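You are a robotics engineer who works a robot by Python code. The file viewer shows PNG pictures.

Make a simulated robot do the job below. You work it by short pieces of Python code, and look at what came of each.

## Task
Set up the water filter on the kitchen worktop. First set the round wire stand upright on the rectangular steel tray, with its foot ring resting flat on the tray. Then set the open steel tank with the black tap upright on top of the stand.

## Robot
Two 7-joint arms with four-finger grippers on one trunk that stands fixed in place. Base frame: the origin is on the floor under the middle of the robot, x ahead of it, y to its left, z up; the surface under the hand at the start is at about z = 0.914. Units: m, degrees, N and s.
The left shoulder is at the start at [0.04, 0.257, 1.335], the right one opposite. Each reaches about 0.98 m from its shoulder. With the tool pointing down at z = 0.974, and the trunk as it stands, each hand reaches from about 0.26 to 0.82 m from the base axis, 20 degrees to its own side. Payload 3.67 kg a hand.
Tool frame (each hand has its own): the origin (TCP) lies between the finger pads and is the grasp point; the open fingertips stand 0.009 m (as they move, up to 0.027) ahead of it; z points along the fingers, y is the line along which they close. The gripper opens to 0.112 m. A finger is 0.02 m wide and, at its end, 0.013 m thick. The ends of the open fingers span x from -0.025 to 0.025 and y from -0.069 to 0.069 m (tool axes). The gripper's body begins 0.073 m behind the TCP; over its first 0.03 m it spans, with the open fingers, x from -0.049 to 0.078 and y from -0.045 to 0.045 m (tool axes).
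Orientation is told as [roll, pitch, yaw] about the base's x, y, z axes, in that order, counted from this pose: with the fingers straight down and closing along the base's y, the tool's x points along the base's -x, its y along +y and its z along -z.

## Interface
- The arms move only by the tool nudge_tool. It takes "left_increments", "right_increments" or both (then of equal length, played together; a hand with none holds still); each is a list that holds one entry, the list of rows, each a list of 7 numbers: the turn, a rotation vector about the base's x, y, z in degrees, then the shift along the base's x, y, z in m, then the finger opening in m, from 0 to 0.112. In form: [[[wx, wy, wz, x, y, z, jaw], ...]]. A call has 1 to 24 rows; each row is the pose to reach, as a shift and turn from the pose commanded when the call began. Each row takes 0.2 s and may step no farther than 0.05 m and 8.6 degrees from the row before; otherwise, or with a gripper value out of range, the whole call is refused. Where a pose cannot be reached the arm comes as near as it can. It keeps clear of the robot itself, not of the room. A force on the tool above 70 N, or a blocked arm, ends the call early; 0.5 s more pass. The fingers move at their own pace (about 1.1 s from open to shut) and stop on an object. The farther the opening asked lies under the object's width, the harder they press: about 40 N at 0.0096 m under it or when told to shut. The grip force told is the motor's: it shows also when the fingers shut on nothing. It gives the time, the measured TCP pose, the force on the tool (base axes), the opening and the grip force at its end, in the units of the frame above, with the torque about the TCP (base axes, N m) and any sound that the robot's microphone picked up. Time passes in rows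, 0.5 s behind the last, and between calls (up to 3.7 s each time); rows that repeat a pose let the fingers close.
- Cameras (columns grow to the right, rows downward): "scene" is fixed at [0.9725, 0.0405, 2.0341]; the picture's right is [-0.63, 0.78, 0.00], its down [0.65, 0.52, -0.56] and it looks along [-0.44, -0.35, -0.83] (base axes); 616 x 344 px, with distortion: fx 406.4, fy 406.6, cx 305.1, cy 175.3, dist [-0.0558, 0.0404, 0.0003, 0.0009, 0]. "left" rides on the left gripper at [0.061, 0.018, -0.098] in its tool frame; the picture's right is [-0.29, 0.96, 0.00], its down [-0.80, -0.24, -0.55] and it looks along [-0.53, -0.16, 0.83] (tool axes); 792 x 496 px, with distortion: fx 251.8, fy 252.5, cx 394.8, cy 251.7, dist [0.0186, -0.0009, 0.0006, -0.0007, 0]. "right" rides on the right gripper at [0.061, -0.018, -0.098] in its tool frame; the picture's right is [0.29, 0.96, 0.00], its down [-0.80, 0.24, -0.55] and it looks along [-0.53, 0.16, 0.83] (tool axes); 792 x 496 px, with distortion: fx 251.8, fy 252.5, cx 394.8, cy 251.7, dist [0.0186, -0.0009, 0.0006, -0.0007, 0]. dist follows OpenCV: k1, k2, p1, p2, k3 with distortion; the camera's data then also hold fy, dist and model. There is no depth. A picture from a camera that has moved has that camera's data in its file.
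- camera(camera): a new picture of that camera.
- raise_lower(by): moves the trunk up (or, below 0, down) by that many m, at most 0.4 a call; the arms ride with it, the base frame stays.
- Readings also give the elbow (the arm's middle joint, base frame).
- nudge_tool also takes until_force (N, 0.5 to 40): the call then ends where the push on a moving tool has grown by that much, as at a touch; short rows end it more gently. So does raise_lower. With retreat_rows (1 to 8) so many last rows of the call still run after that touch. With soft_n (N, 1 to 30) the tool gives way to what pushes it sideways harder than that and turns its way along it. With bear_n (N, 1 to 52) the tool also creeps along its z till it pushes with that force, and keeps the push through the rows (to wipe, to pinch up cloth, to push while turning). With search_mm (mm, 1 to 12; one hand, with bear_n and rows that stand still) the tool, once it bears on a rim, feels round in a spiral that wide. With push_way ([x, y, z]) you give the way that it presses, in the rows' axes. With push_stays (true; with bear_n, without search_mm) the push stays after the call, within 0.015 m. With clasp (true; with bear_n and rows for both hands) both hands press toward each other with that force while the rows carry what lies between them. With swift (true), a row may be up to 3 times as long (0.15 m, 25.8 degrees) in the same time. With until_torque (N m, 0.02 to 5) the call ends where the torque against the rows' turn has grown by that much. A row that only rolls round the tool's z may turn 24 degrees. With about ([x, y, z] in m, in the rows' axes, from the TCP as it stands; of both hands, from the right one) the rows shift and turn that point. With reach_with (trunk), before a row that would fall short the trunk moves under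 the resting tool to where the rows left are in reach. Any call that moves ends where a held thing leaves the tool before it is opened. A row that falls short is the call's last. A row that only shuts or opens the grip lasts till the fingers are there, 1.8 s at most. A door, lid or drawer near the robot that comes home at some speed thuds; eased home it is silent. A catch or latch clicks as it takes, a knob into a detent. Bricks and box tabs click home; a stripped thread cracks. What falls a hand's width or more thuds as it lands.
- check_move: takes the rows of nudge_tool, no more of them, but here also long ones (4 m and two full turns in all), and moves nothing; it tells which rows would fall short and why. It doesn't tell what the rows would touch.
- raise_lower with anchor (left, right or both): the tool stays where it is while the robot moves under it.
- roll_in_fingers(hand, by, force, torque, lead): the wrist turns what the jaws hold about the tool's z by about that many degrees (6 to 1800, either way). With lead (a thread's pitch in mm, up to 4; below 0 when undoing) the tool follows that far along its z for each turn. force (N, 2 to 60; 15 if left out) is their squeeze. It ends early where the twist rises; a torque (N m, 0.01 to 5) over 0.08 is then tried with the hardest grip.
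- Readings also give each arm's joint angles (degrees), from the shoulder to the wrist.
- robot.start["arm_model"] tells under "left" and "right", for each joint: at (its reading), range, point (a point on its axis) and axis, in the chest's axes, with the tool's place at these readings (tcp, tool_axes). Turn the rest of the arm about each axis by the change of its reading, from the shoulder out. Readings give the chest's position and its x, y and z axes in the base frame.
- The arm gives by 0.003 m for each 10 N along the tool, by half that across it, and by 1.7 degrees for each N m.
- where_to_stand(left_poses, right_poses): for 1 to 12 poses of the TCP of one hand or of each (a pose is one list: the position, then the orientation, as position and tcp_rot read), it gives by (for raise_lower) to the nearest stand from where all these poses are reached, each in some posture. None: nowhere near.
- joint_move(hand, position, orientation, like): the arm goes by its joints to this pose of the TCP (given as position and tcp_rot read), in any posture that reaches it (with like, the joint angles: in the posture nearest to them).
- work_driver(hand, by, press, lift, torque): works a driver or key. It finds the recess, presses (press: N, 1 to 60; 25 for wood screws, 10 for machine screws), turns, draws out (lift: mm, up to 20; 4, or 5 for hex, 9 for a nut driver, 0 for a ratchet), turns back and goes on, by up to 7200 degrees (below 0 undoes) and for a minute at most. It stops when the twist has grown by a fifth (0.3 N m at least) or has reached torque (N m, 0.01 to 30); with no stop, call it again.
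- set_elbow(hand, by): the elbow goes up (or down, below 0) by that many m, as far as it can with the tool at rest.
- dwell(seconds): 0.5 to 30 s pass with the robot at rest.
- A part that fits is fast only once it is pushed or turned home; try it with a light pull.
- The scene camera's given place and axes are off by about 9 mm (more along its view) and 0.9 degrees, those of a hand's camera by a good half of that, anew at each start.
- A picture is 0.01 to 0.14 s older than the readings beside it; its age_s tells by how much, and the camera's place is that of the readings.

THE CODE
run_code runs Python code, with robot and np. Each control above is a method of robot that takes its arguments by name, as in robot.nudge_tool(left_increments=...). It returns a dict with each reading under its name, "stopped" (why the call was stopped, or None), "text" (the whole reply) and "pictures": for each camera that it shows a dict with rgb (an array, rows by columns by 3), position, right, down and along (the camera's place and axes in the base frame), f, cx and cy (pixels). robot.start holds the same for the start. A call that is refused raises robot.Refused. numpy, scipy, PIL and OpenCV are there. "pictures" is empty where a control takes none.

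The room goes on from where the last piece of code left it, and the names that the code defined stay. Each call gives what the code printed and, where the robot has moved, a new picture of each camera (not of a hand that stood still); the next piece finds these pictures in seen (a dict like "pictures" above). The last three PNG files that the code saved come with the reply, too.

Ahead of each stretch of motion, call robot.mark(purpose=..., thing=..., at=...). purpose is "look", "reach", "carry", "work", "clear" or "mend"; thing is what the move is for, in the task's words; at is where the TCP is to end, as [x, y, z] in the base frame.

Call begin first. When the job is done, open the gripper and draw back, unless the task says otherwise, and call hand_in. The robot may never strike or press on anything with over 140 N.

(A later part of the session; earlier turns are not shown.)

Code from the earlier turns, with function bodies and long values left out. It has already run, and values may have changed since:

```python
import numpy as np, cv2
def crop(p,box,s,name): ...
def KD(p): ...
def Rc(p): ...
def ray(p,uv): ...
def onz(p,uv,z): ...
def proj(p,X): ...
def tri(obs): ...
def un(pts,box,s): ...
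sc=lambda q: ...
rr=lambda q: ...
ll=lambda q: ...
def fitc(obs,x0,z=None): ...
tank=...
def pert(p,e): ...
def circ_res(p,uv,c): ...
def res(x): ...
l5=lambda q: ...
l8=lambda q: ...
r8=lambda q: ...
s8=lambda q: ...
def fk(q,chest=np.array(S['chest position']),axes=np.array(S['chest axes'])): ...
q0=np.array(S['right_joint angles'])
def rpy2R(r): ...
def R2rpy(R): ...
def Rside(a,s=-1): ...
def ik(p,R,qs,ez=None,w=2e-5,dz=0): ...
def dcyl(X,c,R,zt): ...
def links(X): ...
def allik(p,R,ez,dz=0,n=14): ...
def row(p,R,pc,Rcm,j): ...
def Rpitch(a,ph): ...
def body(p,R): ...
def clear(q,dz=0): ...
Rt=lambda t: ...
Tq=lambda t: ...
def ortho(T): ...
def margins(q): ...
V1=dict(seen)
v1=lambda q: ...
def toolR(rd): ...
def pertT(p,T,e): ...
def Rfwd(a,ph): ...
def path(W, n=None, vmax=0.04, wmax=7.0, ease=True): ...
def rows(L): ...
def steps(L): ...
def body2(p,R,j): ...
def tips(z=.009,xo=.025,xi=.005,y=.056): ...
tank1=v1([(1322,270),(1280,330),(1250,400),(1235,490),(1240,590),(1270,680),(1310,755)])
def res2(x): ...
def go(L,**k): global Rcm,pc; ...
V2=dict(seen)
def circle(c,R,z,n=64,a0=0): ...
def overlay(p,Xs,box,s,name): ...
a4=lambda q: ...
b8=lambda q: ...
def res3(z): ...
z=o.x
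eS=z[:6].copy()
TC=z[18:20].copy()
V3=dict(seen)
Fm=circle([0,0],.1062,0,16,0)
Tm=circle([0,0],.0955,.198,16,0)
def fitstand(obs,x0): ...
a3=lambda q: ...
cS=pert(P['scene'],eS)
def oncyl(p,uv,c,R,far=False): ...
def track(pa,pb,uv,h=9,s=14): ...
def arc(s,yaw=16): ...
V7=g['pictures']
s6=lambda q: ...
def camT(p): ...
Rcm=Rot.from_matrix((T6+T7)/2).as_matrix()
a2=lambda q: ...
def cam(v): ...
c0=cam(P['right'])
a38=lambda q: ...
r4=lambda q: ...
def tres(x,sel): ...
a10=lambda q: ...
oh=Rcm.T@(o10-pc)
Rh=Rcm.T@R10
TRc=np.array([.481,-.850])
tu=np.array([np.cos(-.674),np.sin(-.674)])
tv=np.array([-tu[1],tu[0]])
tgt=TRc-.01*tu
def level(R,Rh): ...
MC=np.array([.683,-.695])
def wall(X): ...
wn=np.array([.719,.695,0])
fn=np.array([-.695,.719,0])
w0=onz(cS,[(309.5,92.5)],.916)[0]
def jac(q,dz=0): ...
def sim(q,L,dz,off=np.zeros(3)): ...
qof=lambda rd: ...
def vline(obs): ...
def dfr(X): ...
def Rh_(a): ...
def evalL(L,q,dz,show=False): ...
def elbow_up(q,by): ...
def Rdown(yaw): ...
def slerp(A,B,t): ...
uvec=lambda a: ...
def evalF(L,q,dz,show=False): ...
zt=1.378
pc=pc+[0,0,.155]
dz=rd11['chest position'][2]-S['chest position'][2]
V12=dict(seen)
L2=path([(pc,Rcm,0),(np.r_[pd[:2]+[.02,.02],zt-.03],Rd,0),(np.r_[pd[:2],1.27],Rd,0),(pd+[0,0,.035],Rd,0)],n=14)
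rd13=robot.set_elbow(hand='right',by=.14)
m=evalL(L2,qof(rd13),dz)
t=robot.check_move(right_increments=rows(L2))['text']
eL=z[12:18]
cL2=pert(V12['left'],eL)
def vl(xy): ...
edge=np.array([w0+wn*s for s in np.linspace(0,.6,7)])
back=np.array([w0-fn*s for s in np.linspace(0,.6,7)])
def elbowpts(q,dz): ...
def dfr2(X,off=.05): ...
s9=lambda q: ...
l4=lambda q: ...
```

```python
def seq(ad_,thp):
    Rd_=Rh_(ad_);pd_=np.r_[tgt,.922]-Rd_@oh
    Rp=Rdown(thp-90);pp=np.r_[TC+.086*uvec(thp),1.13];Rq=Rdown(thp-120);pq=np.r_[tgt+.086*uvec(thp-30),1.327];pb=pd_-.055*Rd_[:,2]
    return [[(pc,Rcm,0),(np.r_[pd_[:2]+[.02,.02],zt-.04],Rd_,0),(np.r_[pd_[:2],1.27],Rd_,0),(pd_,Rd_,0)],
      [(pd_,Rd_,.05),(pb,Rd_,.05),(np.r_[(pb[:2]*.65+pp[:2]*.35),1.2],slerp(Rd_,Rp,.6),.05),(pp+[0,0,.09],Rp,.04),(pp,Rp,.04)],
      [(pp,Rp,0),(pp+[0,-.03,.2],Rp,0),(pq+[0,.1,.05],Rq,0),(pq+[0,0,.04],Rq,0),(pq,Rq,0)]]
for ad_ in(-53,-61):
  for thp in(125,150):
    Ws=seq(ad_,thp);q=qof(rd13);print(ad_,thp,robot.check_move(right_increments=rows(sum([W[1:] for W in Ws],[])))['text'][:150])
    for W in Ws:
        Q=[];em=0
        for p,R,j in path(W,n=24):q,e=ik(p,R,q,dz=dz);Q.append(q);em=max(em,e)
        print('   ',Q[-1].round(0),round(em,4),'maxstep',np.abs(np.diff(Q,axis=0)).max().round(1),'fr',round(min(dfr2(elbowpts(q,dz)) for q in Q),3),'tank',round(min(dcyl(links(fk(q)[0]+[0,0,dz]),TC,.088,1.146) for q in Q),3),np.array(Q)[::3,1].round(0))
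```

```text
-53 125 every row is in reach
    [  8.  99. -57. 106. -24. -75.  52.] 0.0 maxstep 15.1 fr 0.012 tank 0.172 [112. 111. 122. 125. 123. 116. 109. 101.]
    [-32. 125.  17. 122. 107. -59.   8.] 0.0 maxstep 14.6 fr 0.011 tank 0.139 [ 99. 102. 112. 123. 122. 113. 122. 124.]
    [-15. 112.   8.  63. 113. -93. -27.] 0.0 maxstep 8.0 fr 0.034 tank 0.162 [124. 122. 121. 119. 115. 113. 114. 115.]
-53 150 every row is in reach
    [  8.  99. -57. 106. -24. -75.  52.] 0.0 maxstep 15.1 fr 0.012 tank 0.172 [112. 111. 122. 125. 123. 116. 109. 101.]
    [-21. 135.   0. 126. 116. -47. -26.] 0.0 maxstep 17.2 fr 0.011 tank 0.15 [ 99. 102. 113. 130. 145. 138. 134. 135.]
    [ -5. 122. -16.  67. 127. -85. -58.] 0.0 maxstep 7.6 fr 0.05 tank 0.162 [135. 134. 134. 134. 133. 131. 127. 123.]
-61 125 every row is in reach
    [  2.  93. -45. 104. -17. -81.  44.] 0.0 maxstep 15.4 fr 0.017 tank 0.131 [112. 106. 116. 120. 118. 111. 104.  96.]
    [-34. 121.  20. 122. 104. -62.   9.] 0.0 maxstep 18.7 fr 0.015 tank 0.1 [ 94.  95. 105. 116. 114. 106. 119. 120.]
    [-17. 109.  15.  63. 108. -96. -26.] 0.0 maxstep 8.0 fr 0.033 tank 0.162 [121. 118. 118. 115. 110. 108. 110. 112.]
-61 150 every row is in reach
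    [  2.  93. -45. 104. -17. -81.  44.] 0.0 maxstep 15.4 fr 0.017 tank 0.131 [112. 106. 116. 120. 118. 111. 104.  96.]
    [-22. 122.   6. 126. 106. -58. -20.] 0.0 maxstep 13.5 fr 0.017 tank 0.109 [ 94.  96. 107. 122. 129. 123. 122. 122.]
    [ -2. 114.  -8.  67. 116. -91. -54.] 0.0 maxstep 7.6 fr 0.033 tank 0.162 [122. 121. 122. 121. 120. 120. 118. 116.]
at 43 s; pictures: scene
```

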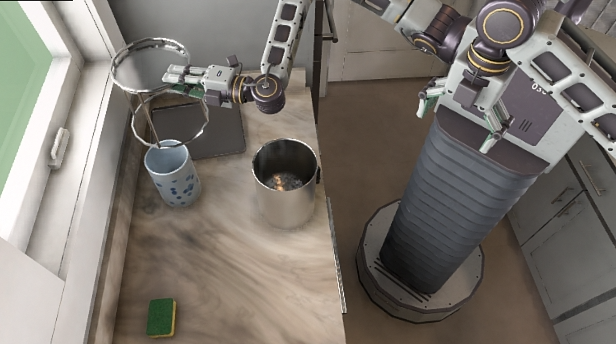

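```python
ad=-54;Rd=Rh_(ad);pd=np.r_[tgt,.922]-Rd@oh
L2=path([(pc,Rcm,0),(np.r_[pd[:2]+[.02,.02],zt-.04],Rd,0),(np.r_[pd[:2],1.27],Rd,0),(pd+[0,0,.03],Rd,0)],n=18)
t=robot.check_move(right_increments=rows(L2))['text'];print(t,steps(L2),min(dcyl((np.r_[Fm,Tm]@Rh.T+oh)@R.T+p,MC,.064,1.11) for p,R,j in L2))
robot.mark(purpose='carry',thing='round wire stand',at=pd.tolist())
if t.startswith('every'): rd14=go(L2)
```

```text
every row is in reach (np.float64(0.0275), np.float64(1.74), 18) 0.06407259193155718
time_s: 48.5
right_position: [0.4479, -0.7558, 1.143]
right_tcp_rot: [-89.5, 0.0, 35.8]
right_force: [-0.6, 0.1, -7.3]
right_ft_torque: [0.63, 0.18, -0.01]
right_width: 0.0192
right_gripper_force: 39.9
right_joint angles: [-31.2, 37.2, 30.7, 110.5, -40.3, -44.6, -5.9]
right_elbow: [-0.0736, -0.4826, 1.1436]
right joints allow a turn about the tool's z of: [230.0, -200.0]
trunk travel left (down, up): [-0.51, 0.003] 
stopped: None
at 49 s; pictures: scene, right
```

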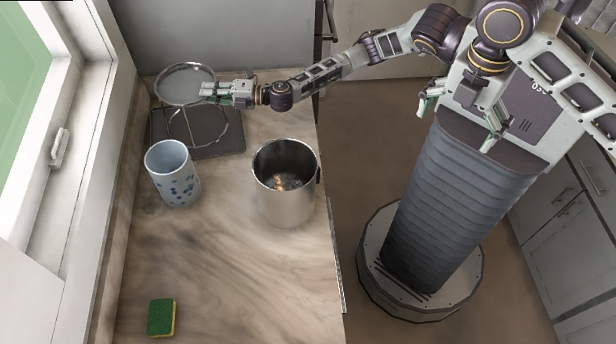

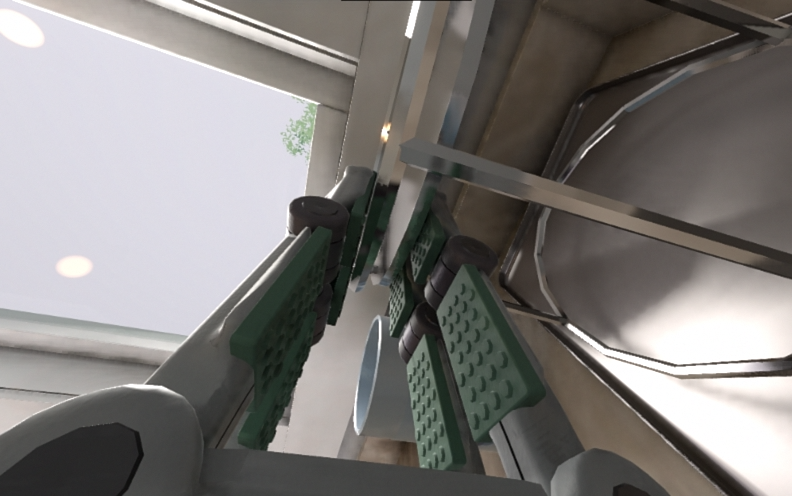

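```python
V14=dict(seen);c14=cam(V14['right'])
def trayX(zz,hu=.164,hv=.134,c=None):
    c=TRc if c is None else c
    return np.array([np.r_[c+a*hu*tu+b*hv*tv,zz] for a,b in [(s,t) for s in(-1,1) for t in np.linspace(-1,1,9)]+[(t,s) for s in(-1,1) for t in np.linspace(-1,1,9)]])
St=(Fm@Rh.T+oh)@Rcm.T+pc
def bright(p,g=.6):
    q=dict(p);q['rgb']=(255*(p['rgb']/255.)**g).astype(np.uint8);return q
overlay(bright(c14),[St,trayX(.932)],(470,0,792,496),3,'a.png')
overlay(bright(pert(V14['scene'],eS)),[St,trayX(.932)],(135,50,265,175),8,'b.png')
```

```text
at 49 s; pictures: a.png, b.png
```

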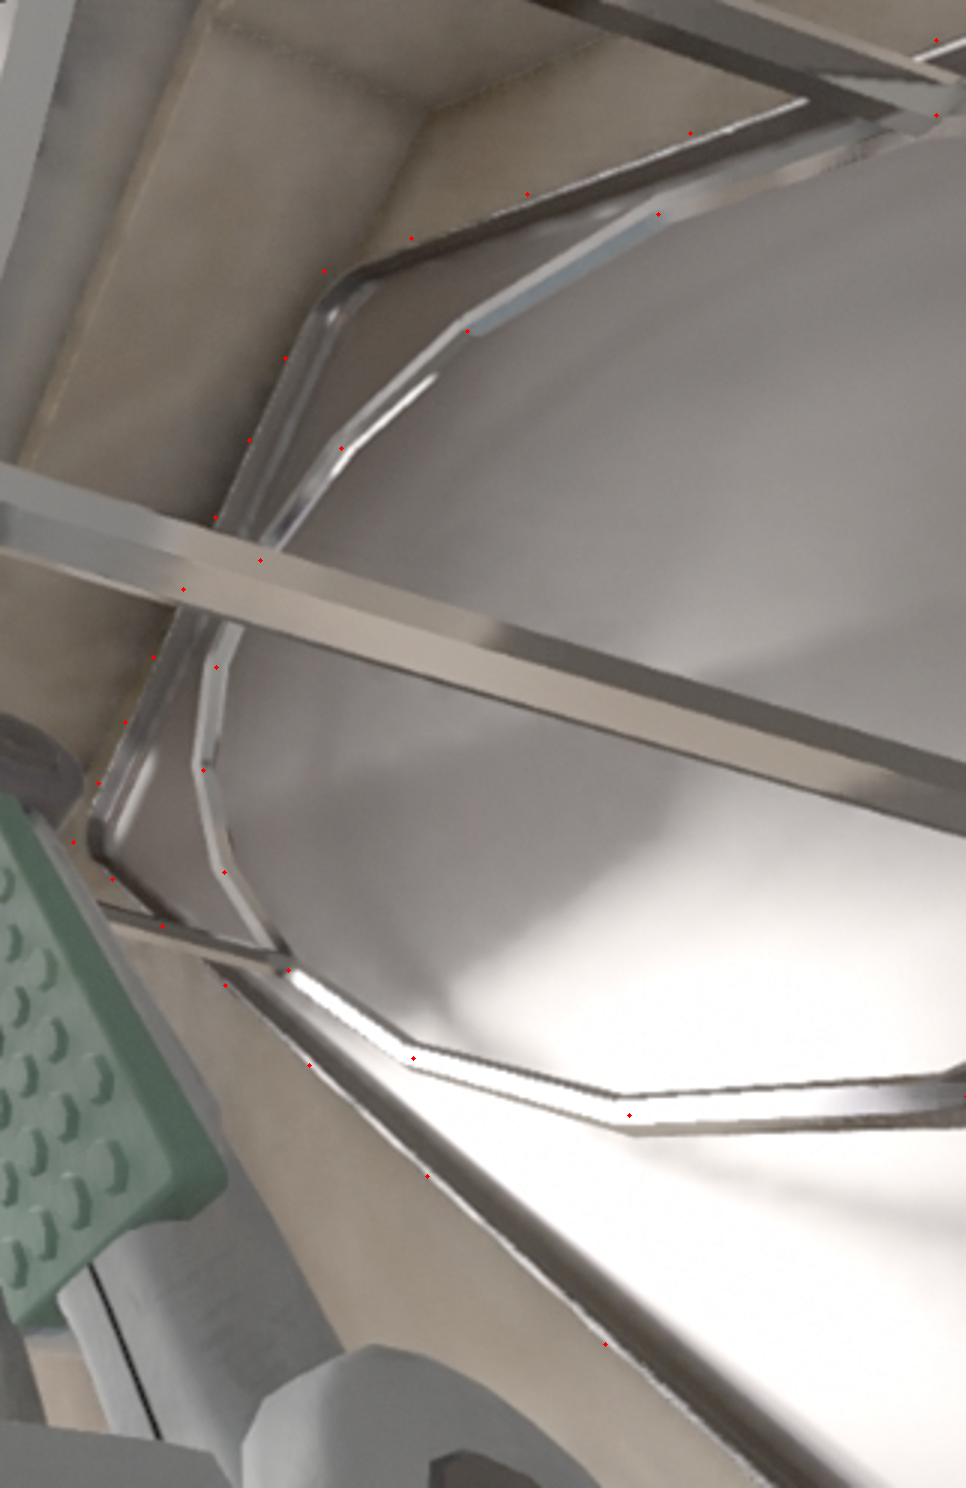

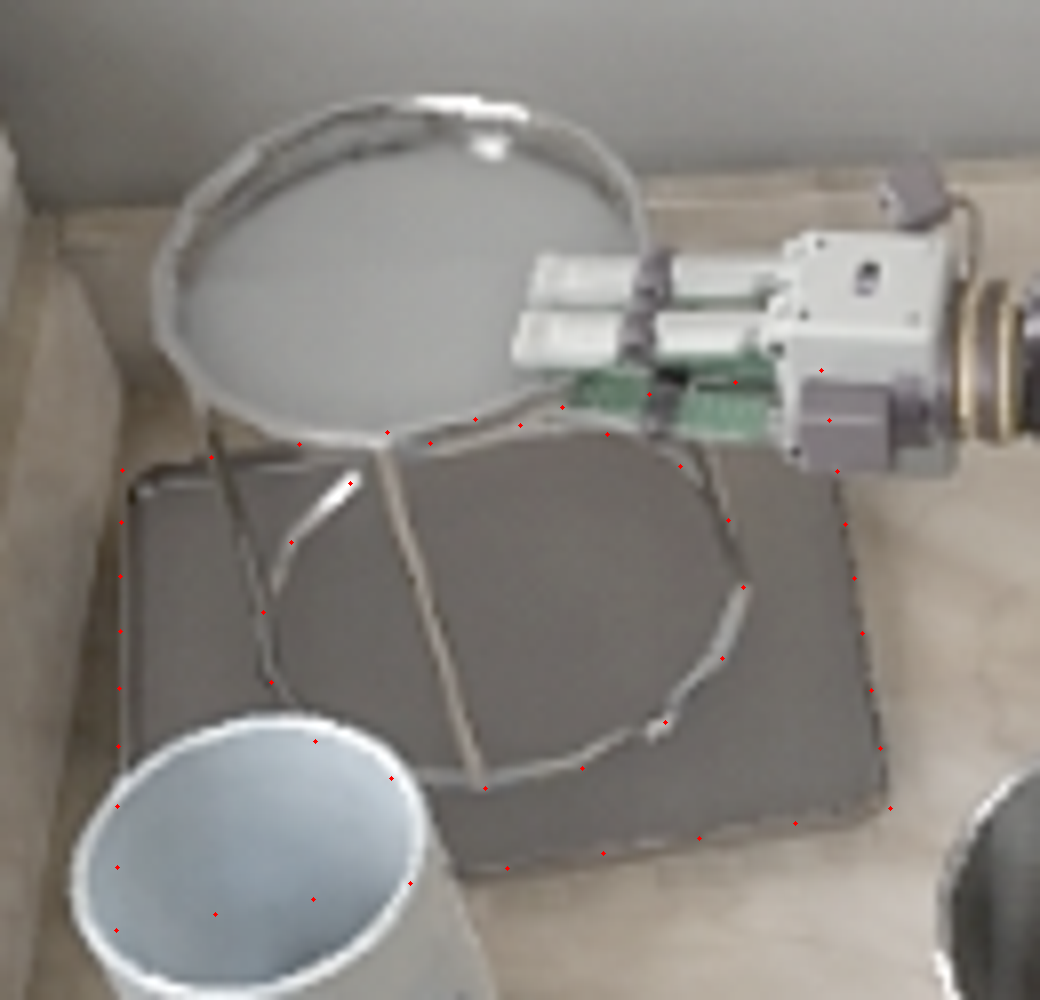

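```python
dzs=np.cumsum([.005]*4+[.004,.002]+[.0012]*9)
L=[(pc+np.r_[.001*tv*min(1,d_/.02),-d_],Rcm,0.) for d_ in dzs]
rd15=go(L,until_force=6)
```

```text
time_s: 51.5
right_position: [0.4479, -0.7534, 1.1157]
right_tcp_rot: [-89.8, 0.1, 36.3]
right_force: [0.4, -1.2, -0.7]
right_ft_torque: [0.54, 0.2, 0.03]
right_width: 0.0192
right_gripper_force: 39.6
right_joint angles: [-29.5, 34.9, 28.6, 107.4, -46.0, -42.1, -2.2]
right_elbow: [-0.0714, -0.4709, 1.132]
right joints allow a turn about the tool's z of: [240.0, -200.0]
trunk travel left (down, up): [-0.51, 0.004]
stopped in row 12 (right hand): the force on the tool changed by as much as was asked; the commanded pose now lies on the row's line, as far along as the tool got 
stopped: stopped in row 12 (right hand): the force on the tool changed by as much as was asked; the commanded pose now lies on the row's line, as far along as the tool got
at 51 s; pictures: scene, right
```

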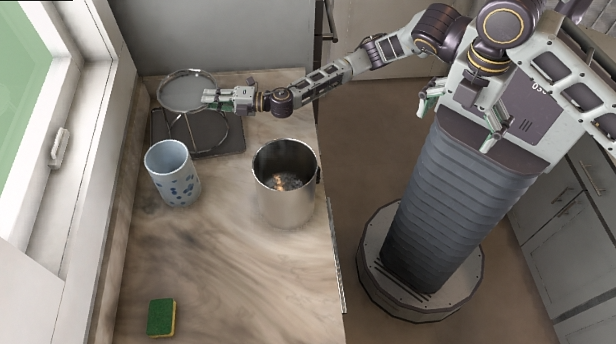

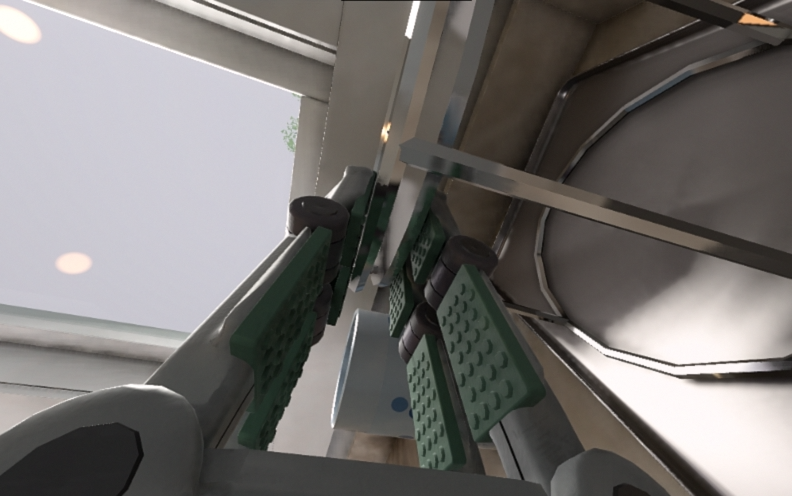

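```python
V15=dict(seen)
pc=np.r_[pc[:2],1.1155]
pb=pc-.06*Rcm[:,2]
L=[(pc,Rcm,.03)]+path([(pc,Rcm,.03),(pc-.02*Rcm[:,2],Rcm,.046),(pb,Rcm,.046)],n=5)
robot.mark(purpose='clear',thing='round wire stand',at=pb.tolist())
rd16=go(L)
```

```text
time_s: 54.3
right_position: [0.4131, -0.7062, 1.1144]
right_tcp_rot: [-89.7, 0.1, 36.3]
right_force: [0.1, 0.1, -0.1]
right_ft_torque: [-0.01, 0.0, 0.02]
right_width: 0.0458
right_gripper_force: 0.1
right_joint angles: [-35.7, 28.8, 29.1, 117.0, -48.9, -44.5, -3.1]
right_elbow: [-0.1109, -0.4391, 1.1292]
right joints allow a turn about the tool's z of: [170.0, -200.0]
trunk travel left (down, up): [-0.51, 0.004] 
stopped: None
at 54 s; pictures: scene, right
```

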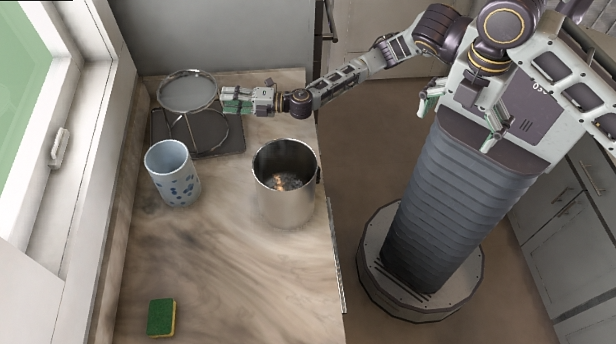

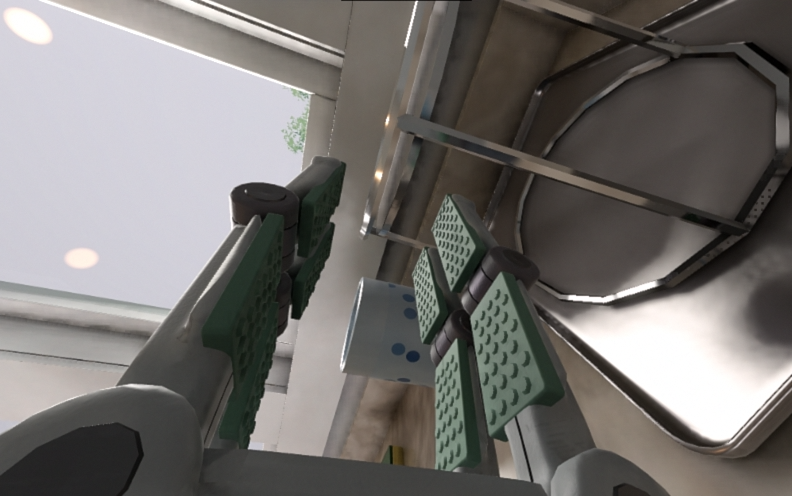

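```python
V16=dict(seen);c16=cam(V16['right'])
oS=np.r_[pd[:2],1.1155]+Rcm@oh;RS=Rcm@Rh
overlay(bright(c16),[Fm@RS.T+oS,Tm@RS.T+oS,trayX(.932)],(340,0,792,470),3,'a.png')
def tankW(thp,dth,var,tg=tgt):
    Rp=Rdown(thp-90);pp=np.r_[TC+.086*uvec(thp),1.13];Rq=Rdown(thp-90+dth);pq=np.r_[tg+.086*uvec(thp+dth),1.327]
    f,zz,s=var
    return [[(pc,Rcm,.046),(np.r_[(pc[:2]*(1-f)+pp[:2]*f),zz],slerp(Rcm,Rp,s),.046),(pp+[0,0,.09],Rp,.04),(pp,Rp,.04)],
      [(pp,Rp,0),(pp+[0,-.03,.2],Rp,0),(pq+[0,.1,.05],Rq,0),(pq+[0,0,.04],Rq,0),(pq,Rq,0)]]
for thp in(110,135,160):
  for var in((.35,1.2,.6),(.1,1.15,.9),(.5,1.25,.4)):
    Ws=tankW(thp,-30,var);q=qof(rd16);print(thp,var,robot.check_move(right_increments=rows(sum([W[1:] for W in Ws],[])))['text'][:150])
    for W in Ws:
        Q=[];em=0
        for p,R,j in path(W,n=24):q,e=ik(p,R,q,dz=dz);Q.append(q);em=max(em,e)
        print('   ',Q[-1].round(0),round(em,4),'maxstep',np.abs(np.diff(Q,axis=0)).max().round(1),'fr',round(min(dfr2(elbowpts(q,dz)) for q in Q),3),'tank',round(min(dcyl(links(fk(q)[0]+[0,0,dz]),TC,.088,1.146) for q in Q),3),np.array(Q)[::3,1].round(0))
```

```text
110 (0.35, 1.2, 0.6) every row is in reach
    [  36.   63.  -34.  119.   73. -104.   23.] 0.0 maxstep 12.9 fr 0.036 tank 0.151 [30. 37. 43. 49. 56. 67. 61. 62.]
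    [ 112.   77.  -93.   57.   84. -108.  -11.] 0.0 maxstep 9.5 fr 0.047 tank 0.162 [63. 62. 68. 72. 78. 80. 78. 75.]
110 (0.1, 1.15, 0.9) every row is in reach
    [  35.   62.  -34.  119.   72. -105.   23.] 0.0 maxstep 15.5 fr 0.035 tank 0.151 [30. 41. 50. 57. 60. 64. 63. 62.]
    [ 112.   77.  -93.   57.   84. -108.  -11.] 0.0 maxstep 9.5 fr 0.047 tank 0.162 [62. 62. 68. 72. 78. 80. 78. 75.]
110 (0.5, 1.25, 0.4) every row is in reach
    [  39.   64.  -38.  119.   74. -103.   23.] 0.0 maxstep 18.9 fr 0.032 tank 0.13 [29. 35. 41. 55. 74. 67. 62. 64.]
    [ 112.   77.  -93.   57.   84. -108.  -11.] 0.0 maxstep 9.2 fr 0.047 tank 0.162 [64. 63. 68. 72. 78. 80. 78. 75.]
135 (0.35, 1.2, 0.6) every row is in reach
    [-38. 111.  28. 124.  97. -71.  -1.] 0.0 maxstep 13.0 fr 0.014 tank 0.151 [ 30.  38.  46.  54.  64.  89. 108. 110.]
    [ -21.  101.   31.   65.   95. -103.  -35.] 0.0 maxstep 7.8 fr 0.029 tank 0.162 [110. 108. 108. 105.  99.  97. 100. 104.]
135 (0.1, 1.15, 0.9) every row is in reach
    [-45. 107.  35. 124.  94. -74.  -0.] 0.0 maxstep 17.2 fr 0.012 tank 0.151 [ 31.  45.  55.  65.  70.  78. 101. 106.]
    [ -29.   99.   42.   65.   92. -105.  -35.] 0.0 maxstep 7.8 fr 0.027 tank 0.162 [107. 105. 106. 103.  98.  96.  98. 102.]
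135 (0.5, 1.25, 0.4) every row is in reach
    [  25.   68.  -25.  124.   74. -103.   -3.] 0.0 maxstep 15.7 fr 0.032 tank 0.141 [30. 36. 45. 52. 68. 69. 65. 67.]
    [ 138.   83. -122.   65.   88. -107.  -35.] 0.0 maxstep 15.2 fr 0.026 tank 0.162 [68. 66. 74. 78. 84. 85. 83. 80.]
160 (0.35, 1.2, 0.6) every row is in reach
    [-52.  96.  45. 126.  89. -82. -29.] 0.0 maxstep 10.8 fr 0.011 tank 0.151 [30. 39. 47. 54. 63. 80. 95. 95.]
    [   4.  102.    4.   67.   98. -101.  -62.] 0.0001 maxstep 47.5 fr 0.018 tank 0.162 [ 96.  95.  97.  95.  91.  98. 102. 105.]
160 (0.1, 1.15, 0.9) every row is in reach
    [-59.  95.  52. 126.  88. -83. -29.] 0.0 maxstep 18.1 fr 0.009 tank 0.151 [31. 47. 58. 67. 73. 77. 91. 95.]
    [   4.  102.    4.   67.   98. -101.  -62.] 0.0001 maxstep 47.9 fr 0.018 tank 0.162 [ 95.  95.  96.  95.  91.  98. 102. 105.]
160 (0.5, 1.25, 0.4) right hand would fall short: row 1 (row 1: joint 4 at its end (1 is at the shoulder); short by 0.023 m and 4.0 degrees; another posture of the arm rea
    [   9.   69.   -8.  126.   74. -103.  -32.] 0.0029 maxstep 10.9 fr 0.032 tank 0.149 [30. 38. 48. 53. 62. 69. 68. 69.]
    [ 165.   86. -147.   67.   86. -109.  -62.] 0.018 maxstep 66.5 fr 0.02 tank 0.162 [69. 69. 79. 83. 89. 87. 86. 83.]
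at 54 s; pictures: scene, a.png
```

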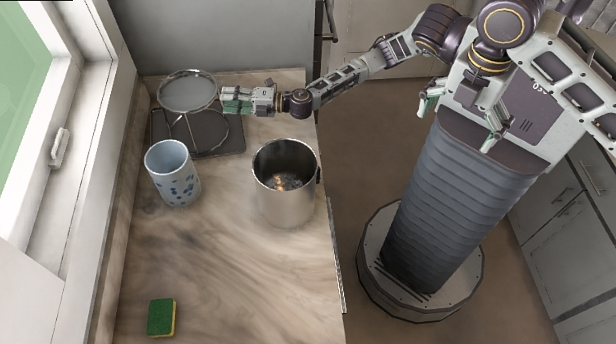

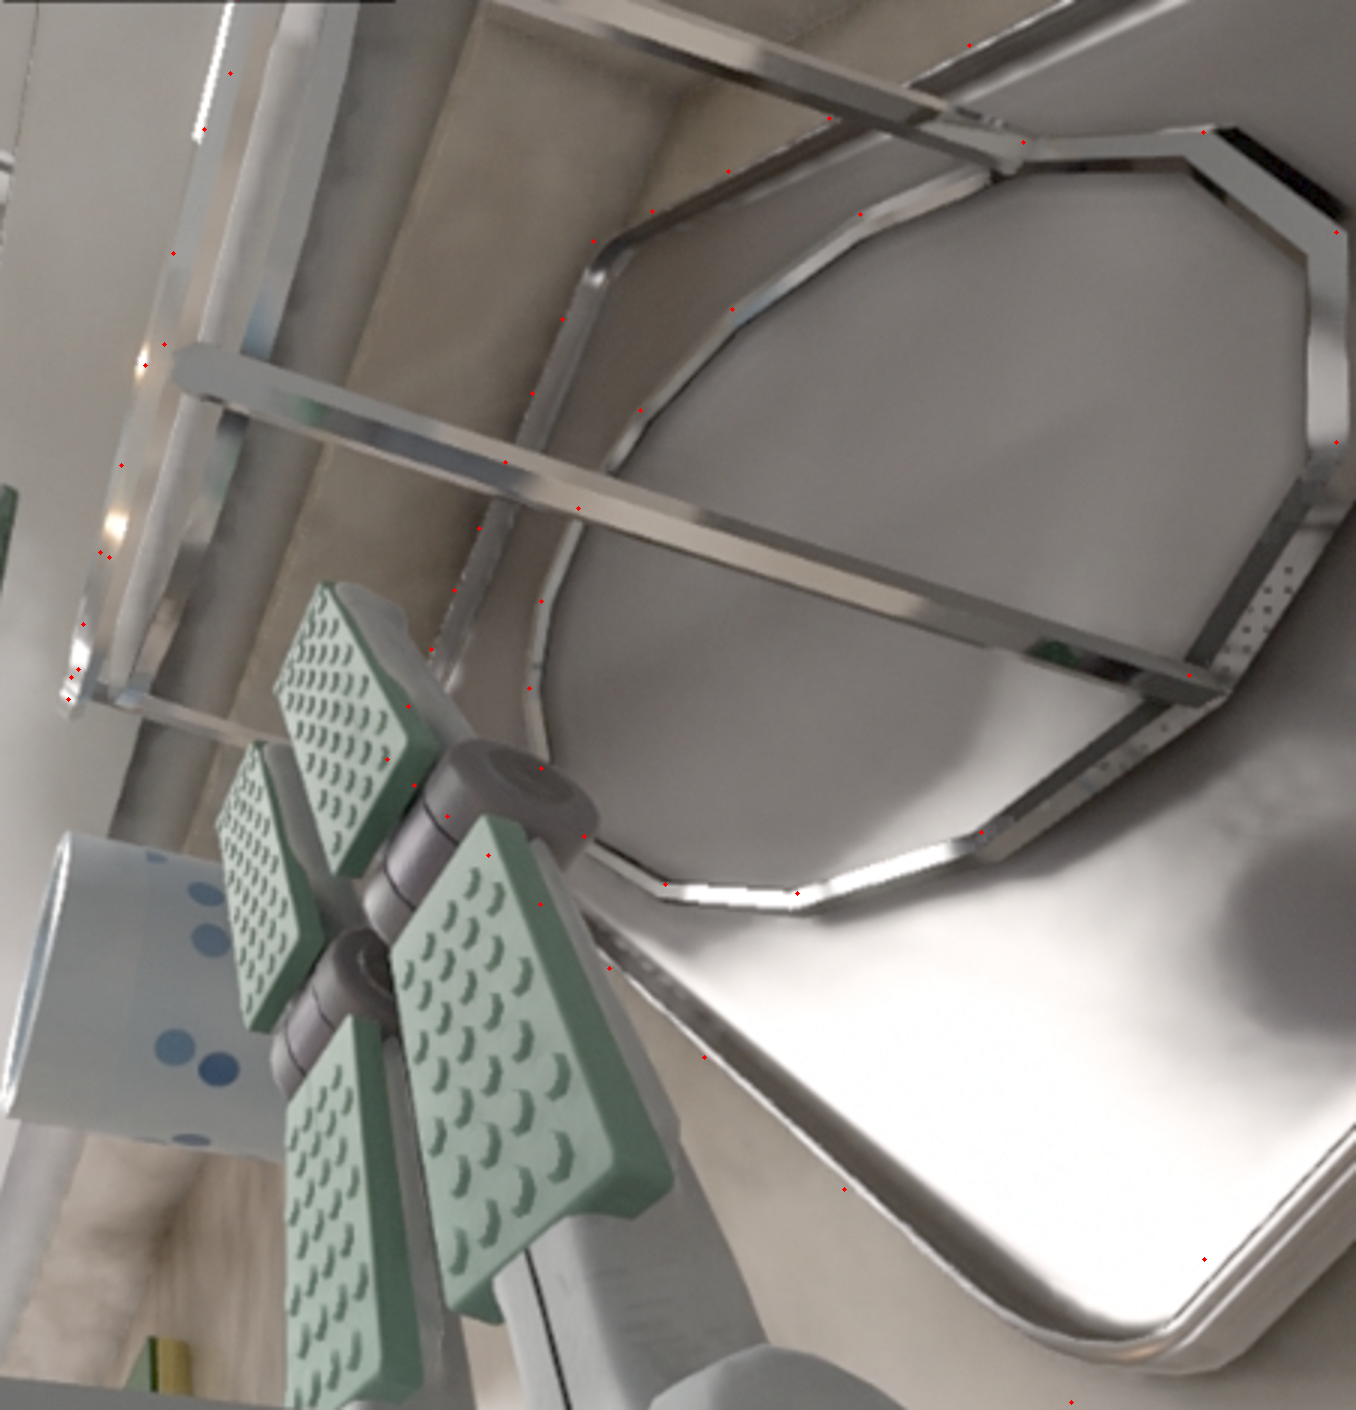

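```python
M16=np.r_[Fm[[8,7,6,5,9,10,11,12,13,14,15]],Tm[[8]]];uv16=a10([(1200,685),(985,845),(800,902),(668,892),(1330,468),(1325,245),(1200,150),(1020,155),(862,225),(735,320),(643,420),(160,362)])
oS,RS=fitstand([(c16,M16,uv16)],np.r_[.47,-.84,.92,0,0,-.8]);print('top',oS+RS@[0,0,.198])
thp=110;Rp=Rdown(thp-90);pp=np.r_[TC+.084*uvec(thp),1.121]
W=[(pc,Rcm,.046),(np.r_[(pc[:2]*.65+pp[:2]*.35),1.215],slerp(Rcm,Rp,.6),.046),(np.r_[(pc[:2]*.2+pp[:2]*.8),1.22],slerp(Rcm,Rp,.95),.046),(np.r_[pp[:2],1.2],Rp,.046)]
L=path(W,n=20);t=robot.check_move(right_increments=rows(L))['text']
mt=min(dcyl(body2(*l),TC,.089,1.147) for l in L);ms=min(dcyl(body2(*l),oS[:2],.1,1.125) for l in L);print(t,steps(L),mt,ms)
q=qof(rd16);Q=[]
for p,R,j in L:q,e=ik(p,R,q,dz=dz);Q.append(q)
ml=min(dcyl(links(fk(q)[0]+[0,0,dz]),TC,.088,1.146) for q in Q);print(Q[-1].round(0),min(dfr2(elbowpts(q,dz)) for q in Q),min(dfr(links(fk(q)[0]+[0,0,dz])) for q in Q),ml)
if t.startswith('every') and mt>.022 and ms>.015 and ml>.11:
    robot.mark(purpose='reach',thing='open steel tank with the black tap',at=pp.tolist())
    rd17=go(L)
```

```text
foot centre [ 0.4744 -0.841   0.9234] rotvec [  0.1   0.6 -45.6] tilt 0.6 lowest 0.9223 rms 1.3
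top [ 0.4762 -0.8421  1.1214]
every row is in reach (np.float64(0.0354), np.float64(6.78), 20) 0.0259999999999998 0.0193795488865999
[  40.   59.  -28.  119.   76. -115.   24.] 0.03284725825183054 0.0830255915496532 0.1551765539438183
time_s: 59.1
right_position: [0.4749, -0.3219, 1.1987]
right_tcp_rot: [0.1, 0.0, 20.1]
right_force: [0.1, 1.0, 0.4]
right_ft_torque: [0.0, -0.01, -0.02]
right_width: 0.0458
right_gripper_force: 0.0
right_joint angles: [47.5, 64.8, -37.1, 119.7, 81.1, -109.4, 25.3]
right_elbow: [0.179, -0.565, 1.2927]
right joints allow a turn about the tool's z of: [140.0, -190.0]
trunk travel left (down, up): [-0.51, 0.004] 
stopped: None
at 59 s; pictures: scene, right
```

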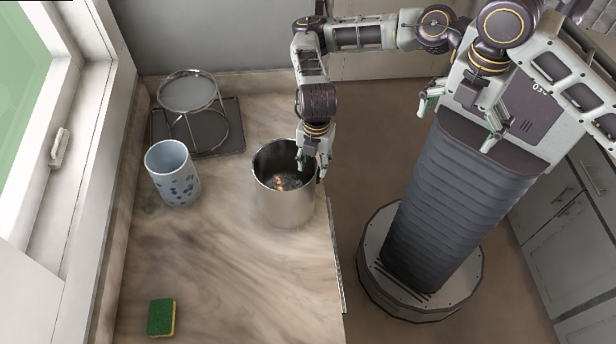

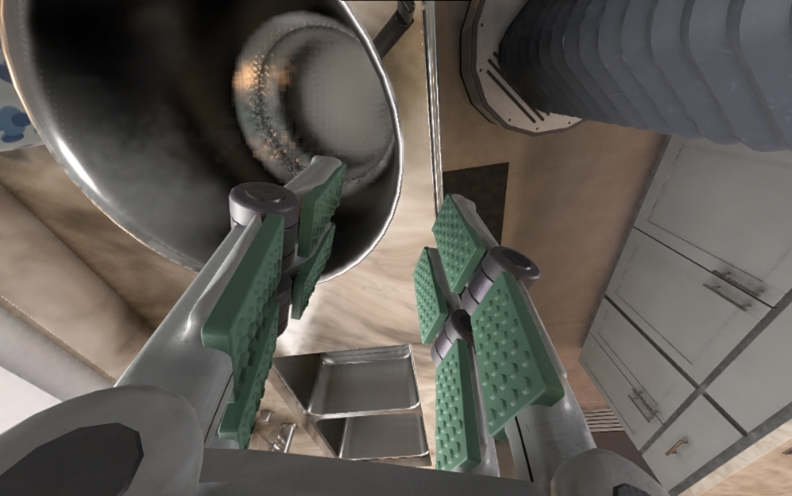

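```python
V17=dict(seen);c17=cam(V17['right']);print(c17['position'],camT(V17['right']).T@(V17['right']['position']-rd17['right_position']))
overlay(bright(c17,.7),[circle(TC,.0883,1.1463,36),circle(TC,.085,.92,36)],(0,0,440,310),3,'a.png')
```

```text
[ 0.4254 -0.3528  1.2875] [ 0.0595 -0.0198 -0.0992]
at 59 s; pictures: a.png
```

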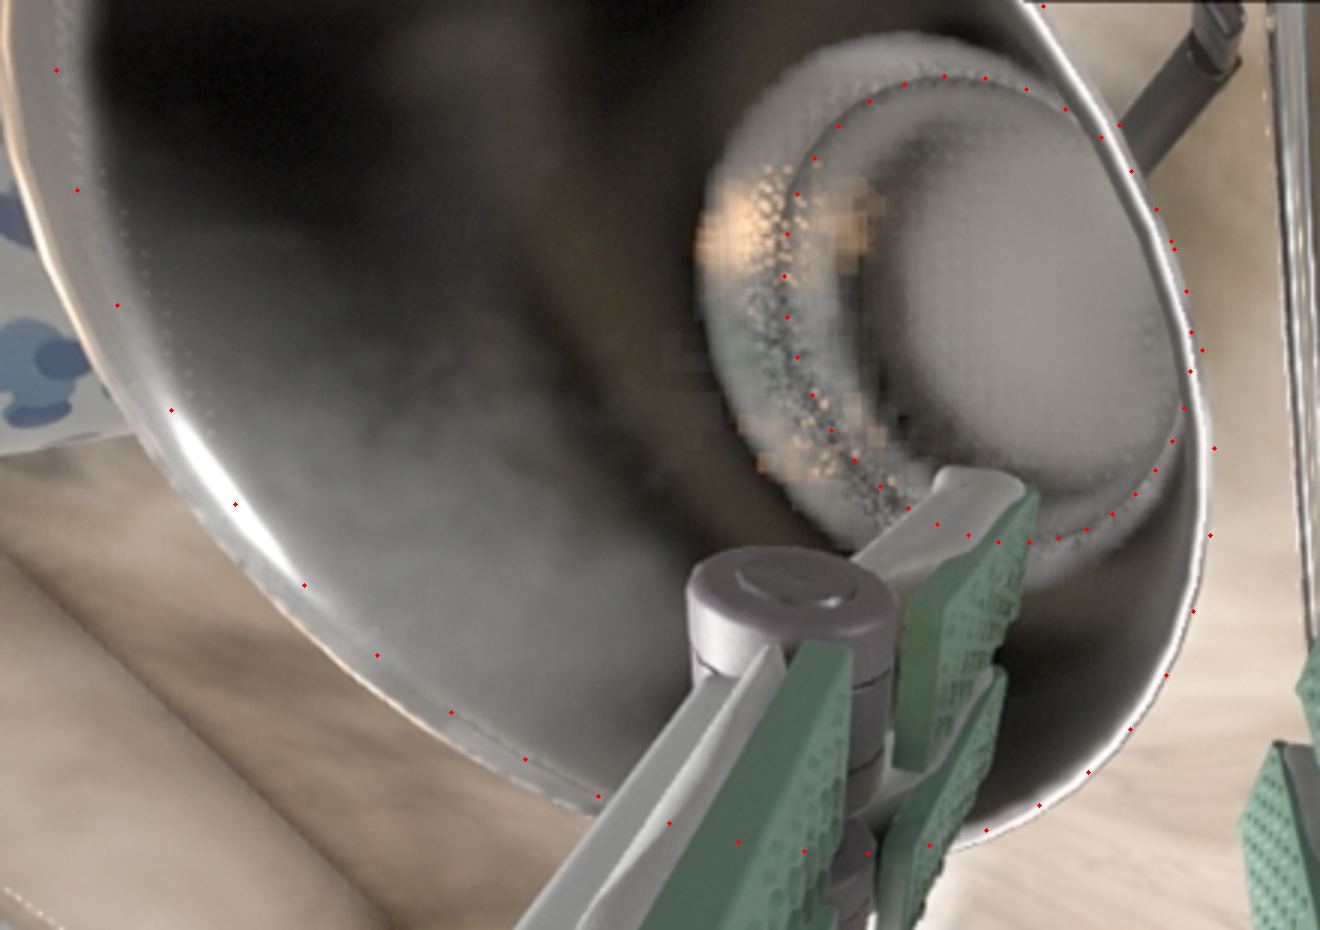

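```python
a17=lambda q:un(q,(0,0),3)
rim17=a17([(6,30),(17,170),(60,290),(125,412),(215,530),(310,635),(420,722),(550,795),(975,840),(1060,792),(1135,722),(1185,620),(1204,500),(1197,390),(1170,275),(1125,160),(1075,70),(1035,5)])
fl17=a17([(945,77),(880,97),(830,135),(790,200),(778,280),(795,370),(840,455),(890,510),(1060,543),(1120,512),(1165,455),(1183,400),(1010,84),(1060,110)])
print(fitc([(c17,rim17),(c0,tank[1][1])],[.5,-.4,.088,1.15]),fitc([(c17,rim17),(cS,tank[0][1])],[.5,-.4,.088,1.15]),fitc([(c17,rim17),(cam(V1['right']),tank1),(c0,tank[1][1]),(cS,tank[0][1])],[.5,-.4,.088,1.15]))
for zz in(1.146,1.15,1.154):print(zz,fitc([(c17,rim17)],[.5,-.4,.088],z=zz),fitc([(c0,tank[1][1])],[.5,-.4,.088],z=zz))
print(fitc([(c17,fl17)],[.5,-.4,.088],z=.92))
# outer wall from silhouettes in the side views
for c,uvs in((cam(V2['right']),[(288,10),(262,100),(240,175)]),(cam(V3['right']),[(175,10),(140,110),(70,280)]),(cam(V7['right']),[(141,20),(146,200),(152,330)])):
    for d_ in ray(c,uvs):
        oo=TC-c['position'][:2];print(round(abs(d_[0]*oo[1]-d_[1]*oo[0])/np.linalg.norm(d_[:2]),4),end=' ')
print(oncyl(cam(V2['right']),[(10,371),(70,361),(135,349)],TC,.088))
```

```text
(array([ 0.5004, -0.4015,  0.0869,  1.1526]), np.float64(0.0015)) (array([ 0.5046, -0.3994,  0.0883,  1.1506]), np.float64(0.0017)) (array([ 0.5031, -0.4006,  0.0884,  1.1491]), np.float64(0.0019))
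1.146 (array([ 0.5065, -0.4028,  0.0914]), np.float64(0.0004)) (array([ 0.5028, -0.3996,  0.0885]), np.float64(0.0007))
1.15 (array([ 0.5042, -0.4014,  0.0888]), np.float64(0.0004)) (array([ 0.5003, -0.4009,  0.0873]), np.float64(0.0007))
1.154 (array([ 0.5019, -0.4   ,  0.0862]), np.float64(0.0004)) (array([ 0.4977, -0.4021,  0.0861]), np.float64(0.0007))
(array([ 0.5056, -0.4   ,  0.0862]), np.float64(0.0008))
0.0886 0.0893 0.09 0.0874 0.0885 0.0888 0.0865 0.0857 0.0868 [[ 0.5152 -0.3124  1.1495]
 [ 0.5265 -0.3148  1.1495]
 [ 0.5452 -0.3225  1.1504]]
at 59 s; pictures: none, as the robot has not moved
```

```python
TC=np.array([.5035,-.4008]);pp=np.r_[TC+.085*uvec(thp),1.125]
L=path([(pc,Rcm,.046),(pp,Rp,.028)],n=6)+[(pp,Rp,0.)]
robot.mark(purpose='reach',thing='open steel tank with the black tap',at=pp.tolist())
rd18=go(L)
```

```text
time_s: 61.3
right_position: [0.4748, -0.3218, 1.1233]
right_tcp_rot: [0.2, -0.1, 20.0]
right_force: [-1.8, 0.1, 0.3]
right_ft_torque: [-0.07, 0.12, -0.02]
right_width: 0.0087
right_gripper_force: 39.6
right_joint angles: [41.7, 66.8, -42.1, 119.5, 75.8, -99.8, 23.8]
right_elbow: [0.1625, -0.5714, 1.2889]
right joints allow a turn about the tool's z of: [150.0, -190.0]
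trunk travel left (down, up): [-0.51, 0.004] 
stopped: None
at 61 s; pictures: scene, right
```

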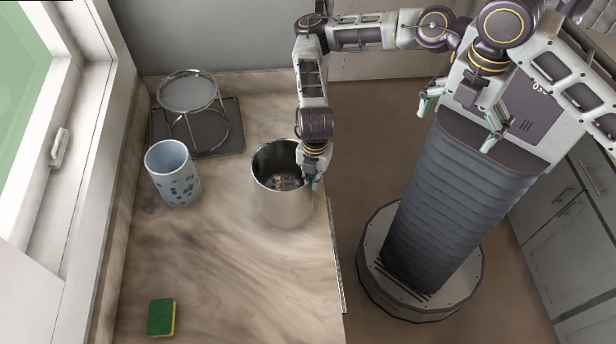

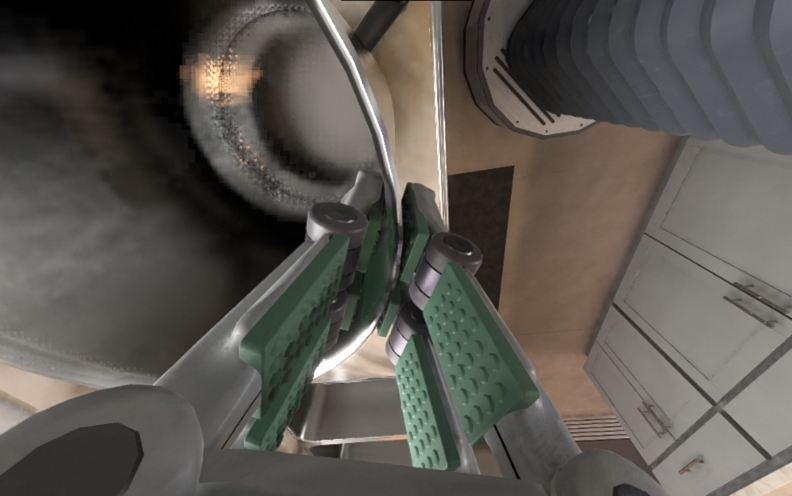

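```python
V18=dict(seen);ST=np.array([.4755,-.8418])
Rq=Rdown(thp-120);pq=np.r_[ST+.085*uvec(thp-30),1.125+.194]
robot.mark(purpose='carry',thing='open steel tank with the black tap',at=pq.tolist())
rd19=go(path([(pc,Rcm,0),(pc+[0,0,.03],Rcm,0)],n=4))
```

```text
time_s: 62.8
right_position: [0.4734, -0.3195, 1.1541]
right_tcp_rot: [0.5, 0.1, 20.2]
right_force: [-0.6, -0.4, -8.8]
right_ft_torque: [0.75, 0.21, 0.03]
right_width: 0.0087
right_gripper_force: 39.7
right_joint angles: [44.2, 66.4, -40.3, 120.0, 78.7, -103.4, 24.5]
right_elbow: [0.1698, -0.5688, 1.2937]
right joints allow a turn about the tool's z of: [150.0, -190.0]
trunk travel left (down, up): [-0.51, 0.004] 
stopped: None
at 63 s; pictures: scene, right
```

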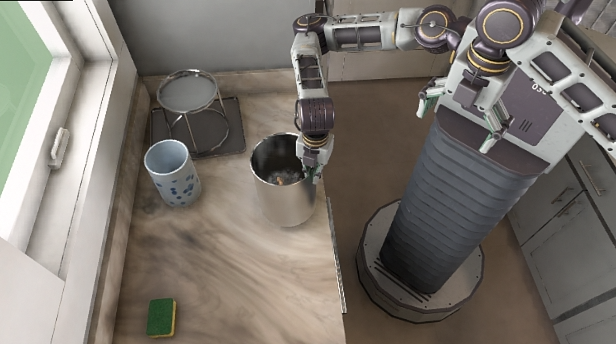

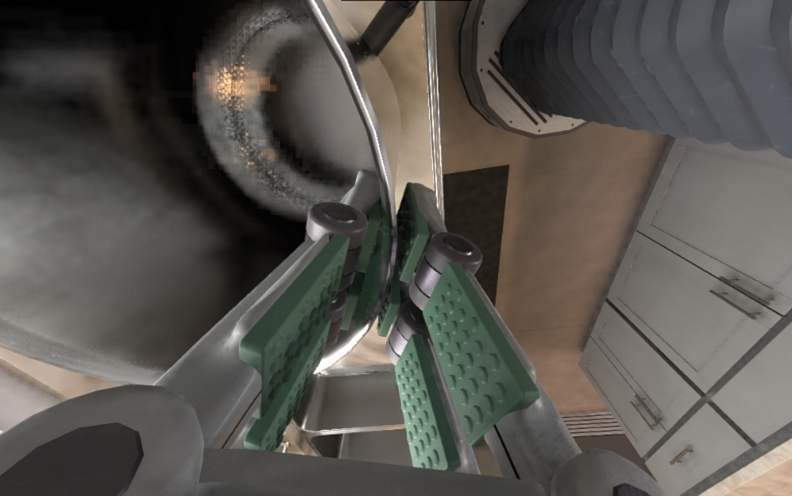

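```python
V19=dict(seen);c19=cam(V19['right']);c18=cam(V18['right'])
overlay(bright(c18,.7),[circle(TC,.0885,1.150,72),circle(TC,.086,.92,36)],(0,0,440,400),3,'a.png')
overlay(bright(c19,.7),[],(0,0,440,400),3,'b.png')
overlay(bright(pert(V19['scene'],eS),.8),[],(235,115,345,245),8,'c.png')
print(R2rpy(camT(V18['right'])),R2rpy(camT(V19['right'])))
```

```text
[ 0.2113 -0.0827 20.037 ] [ 0.5703  0.1049 20.1595]
at 63 s; pictures: a.png, b.png, c.png
```

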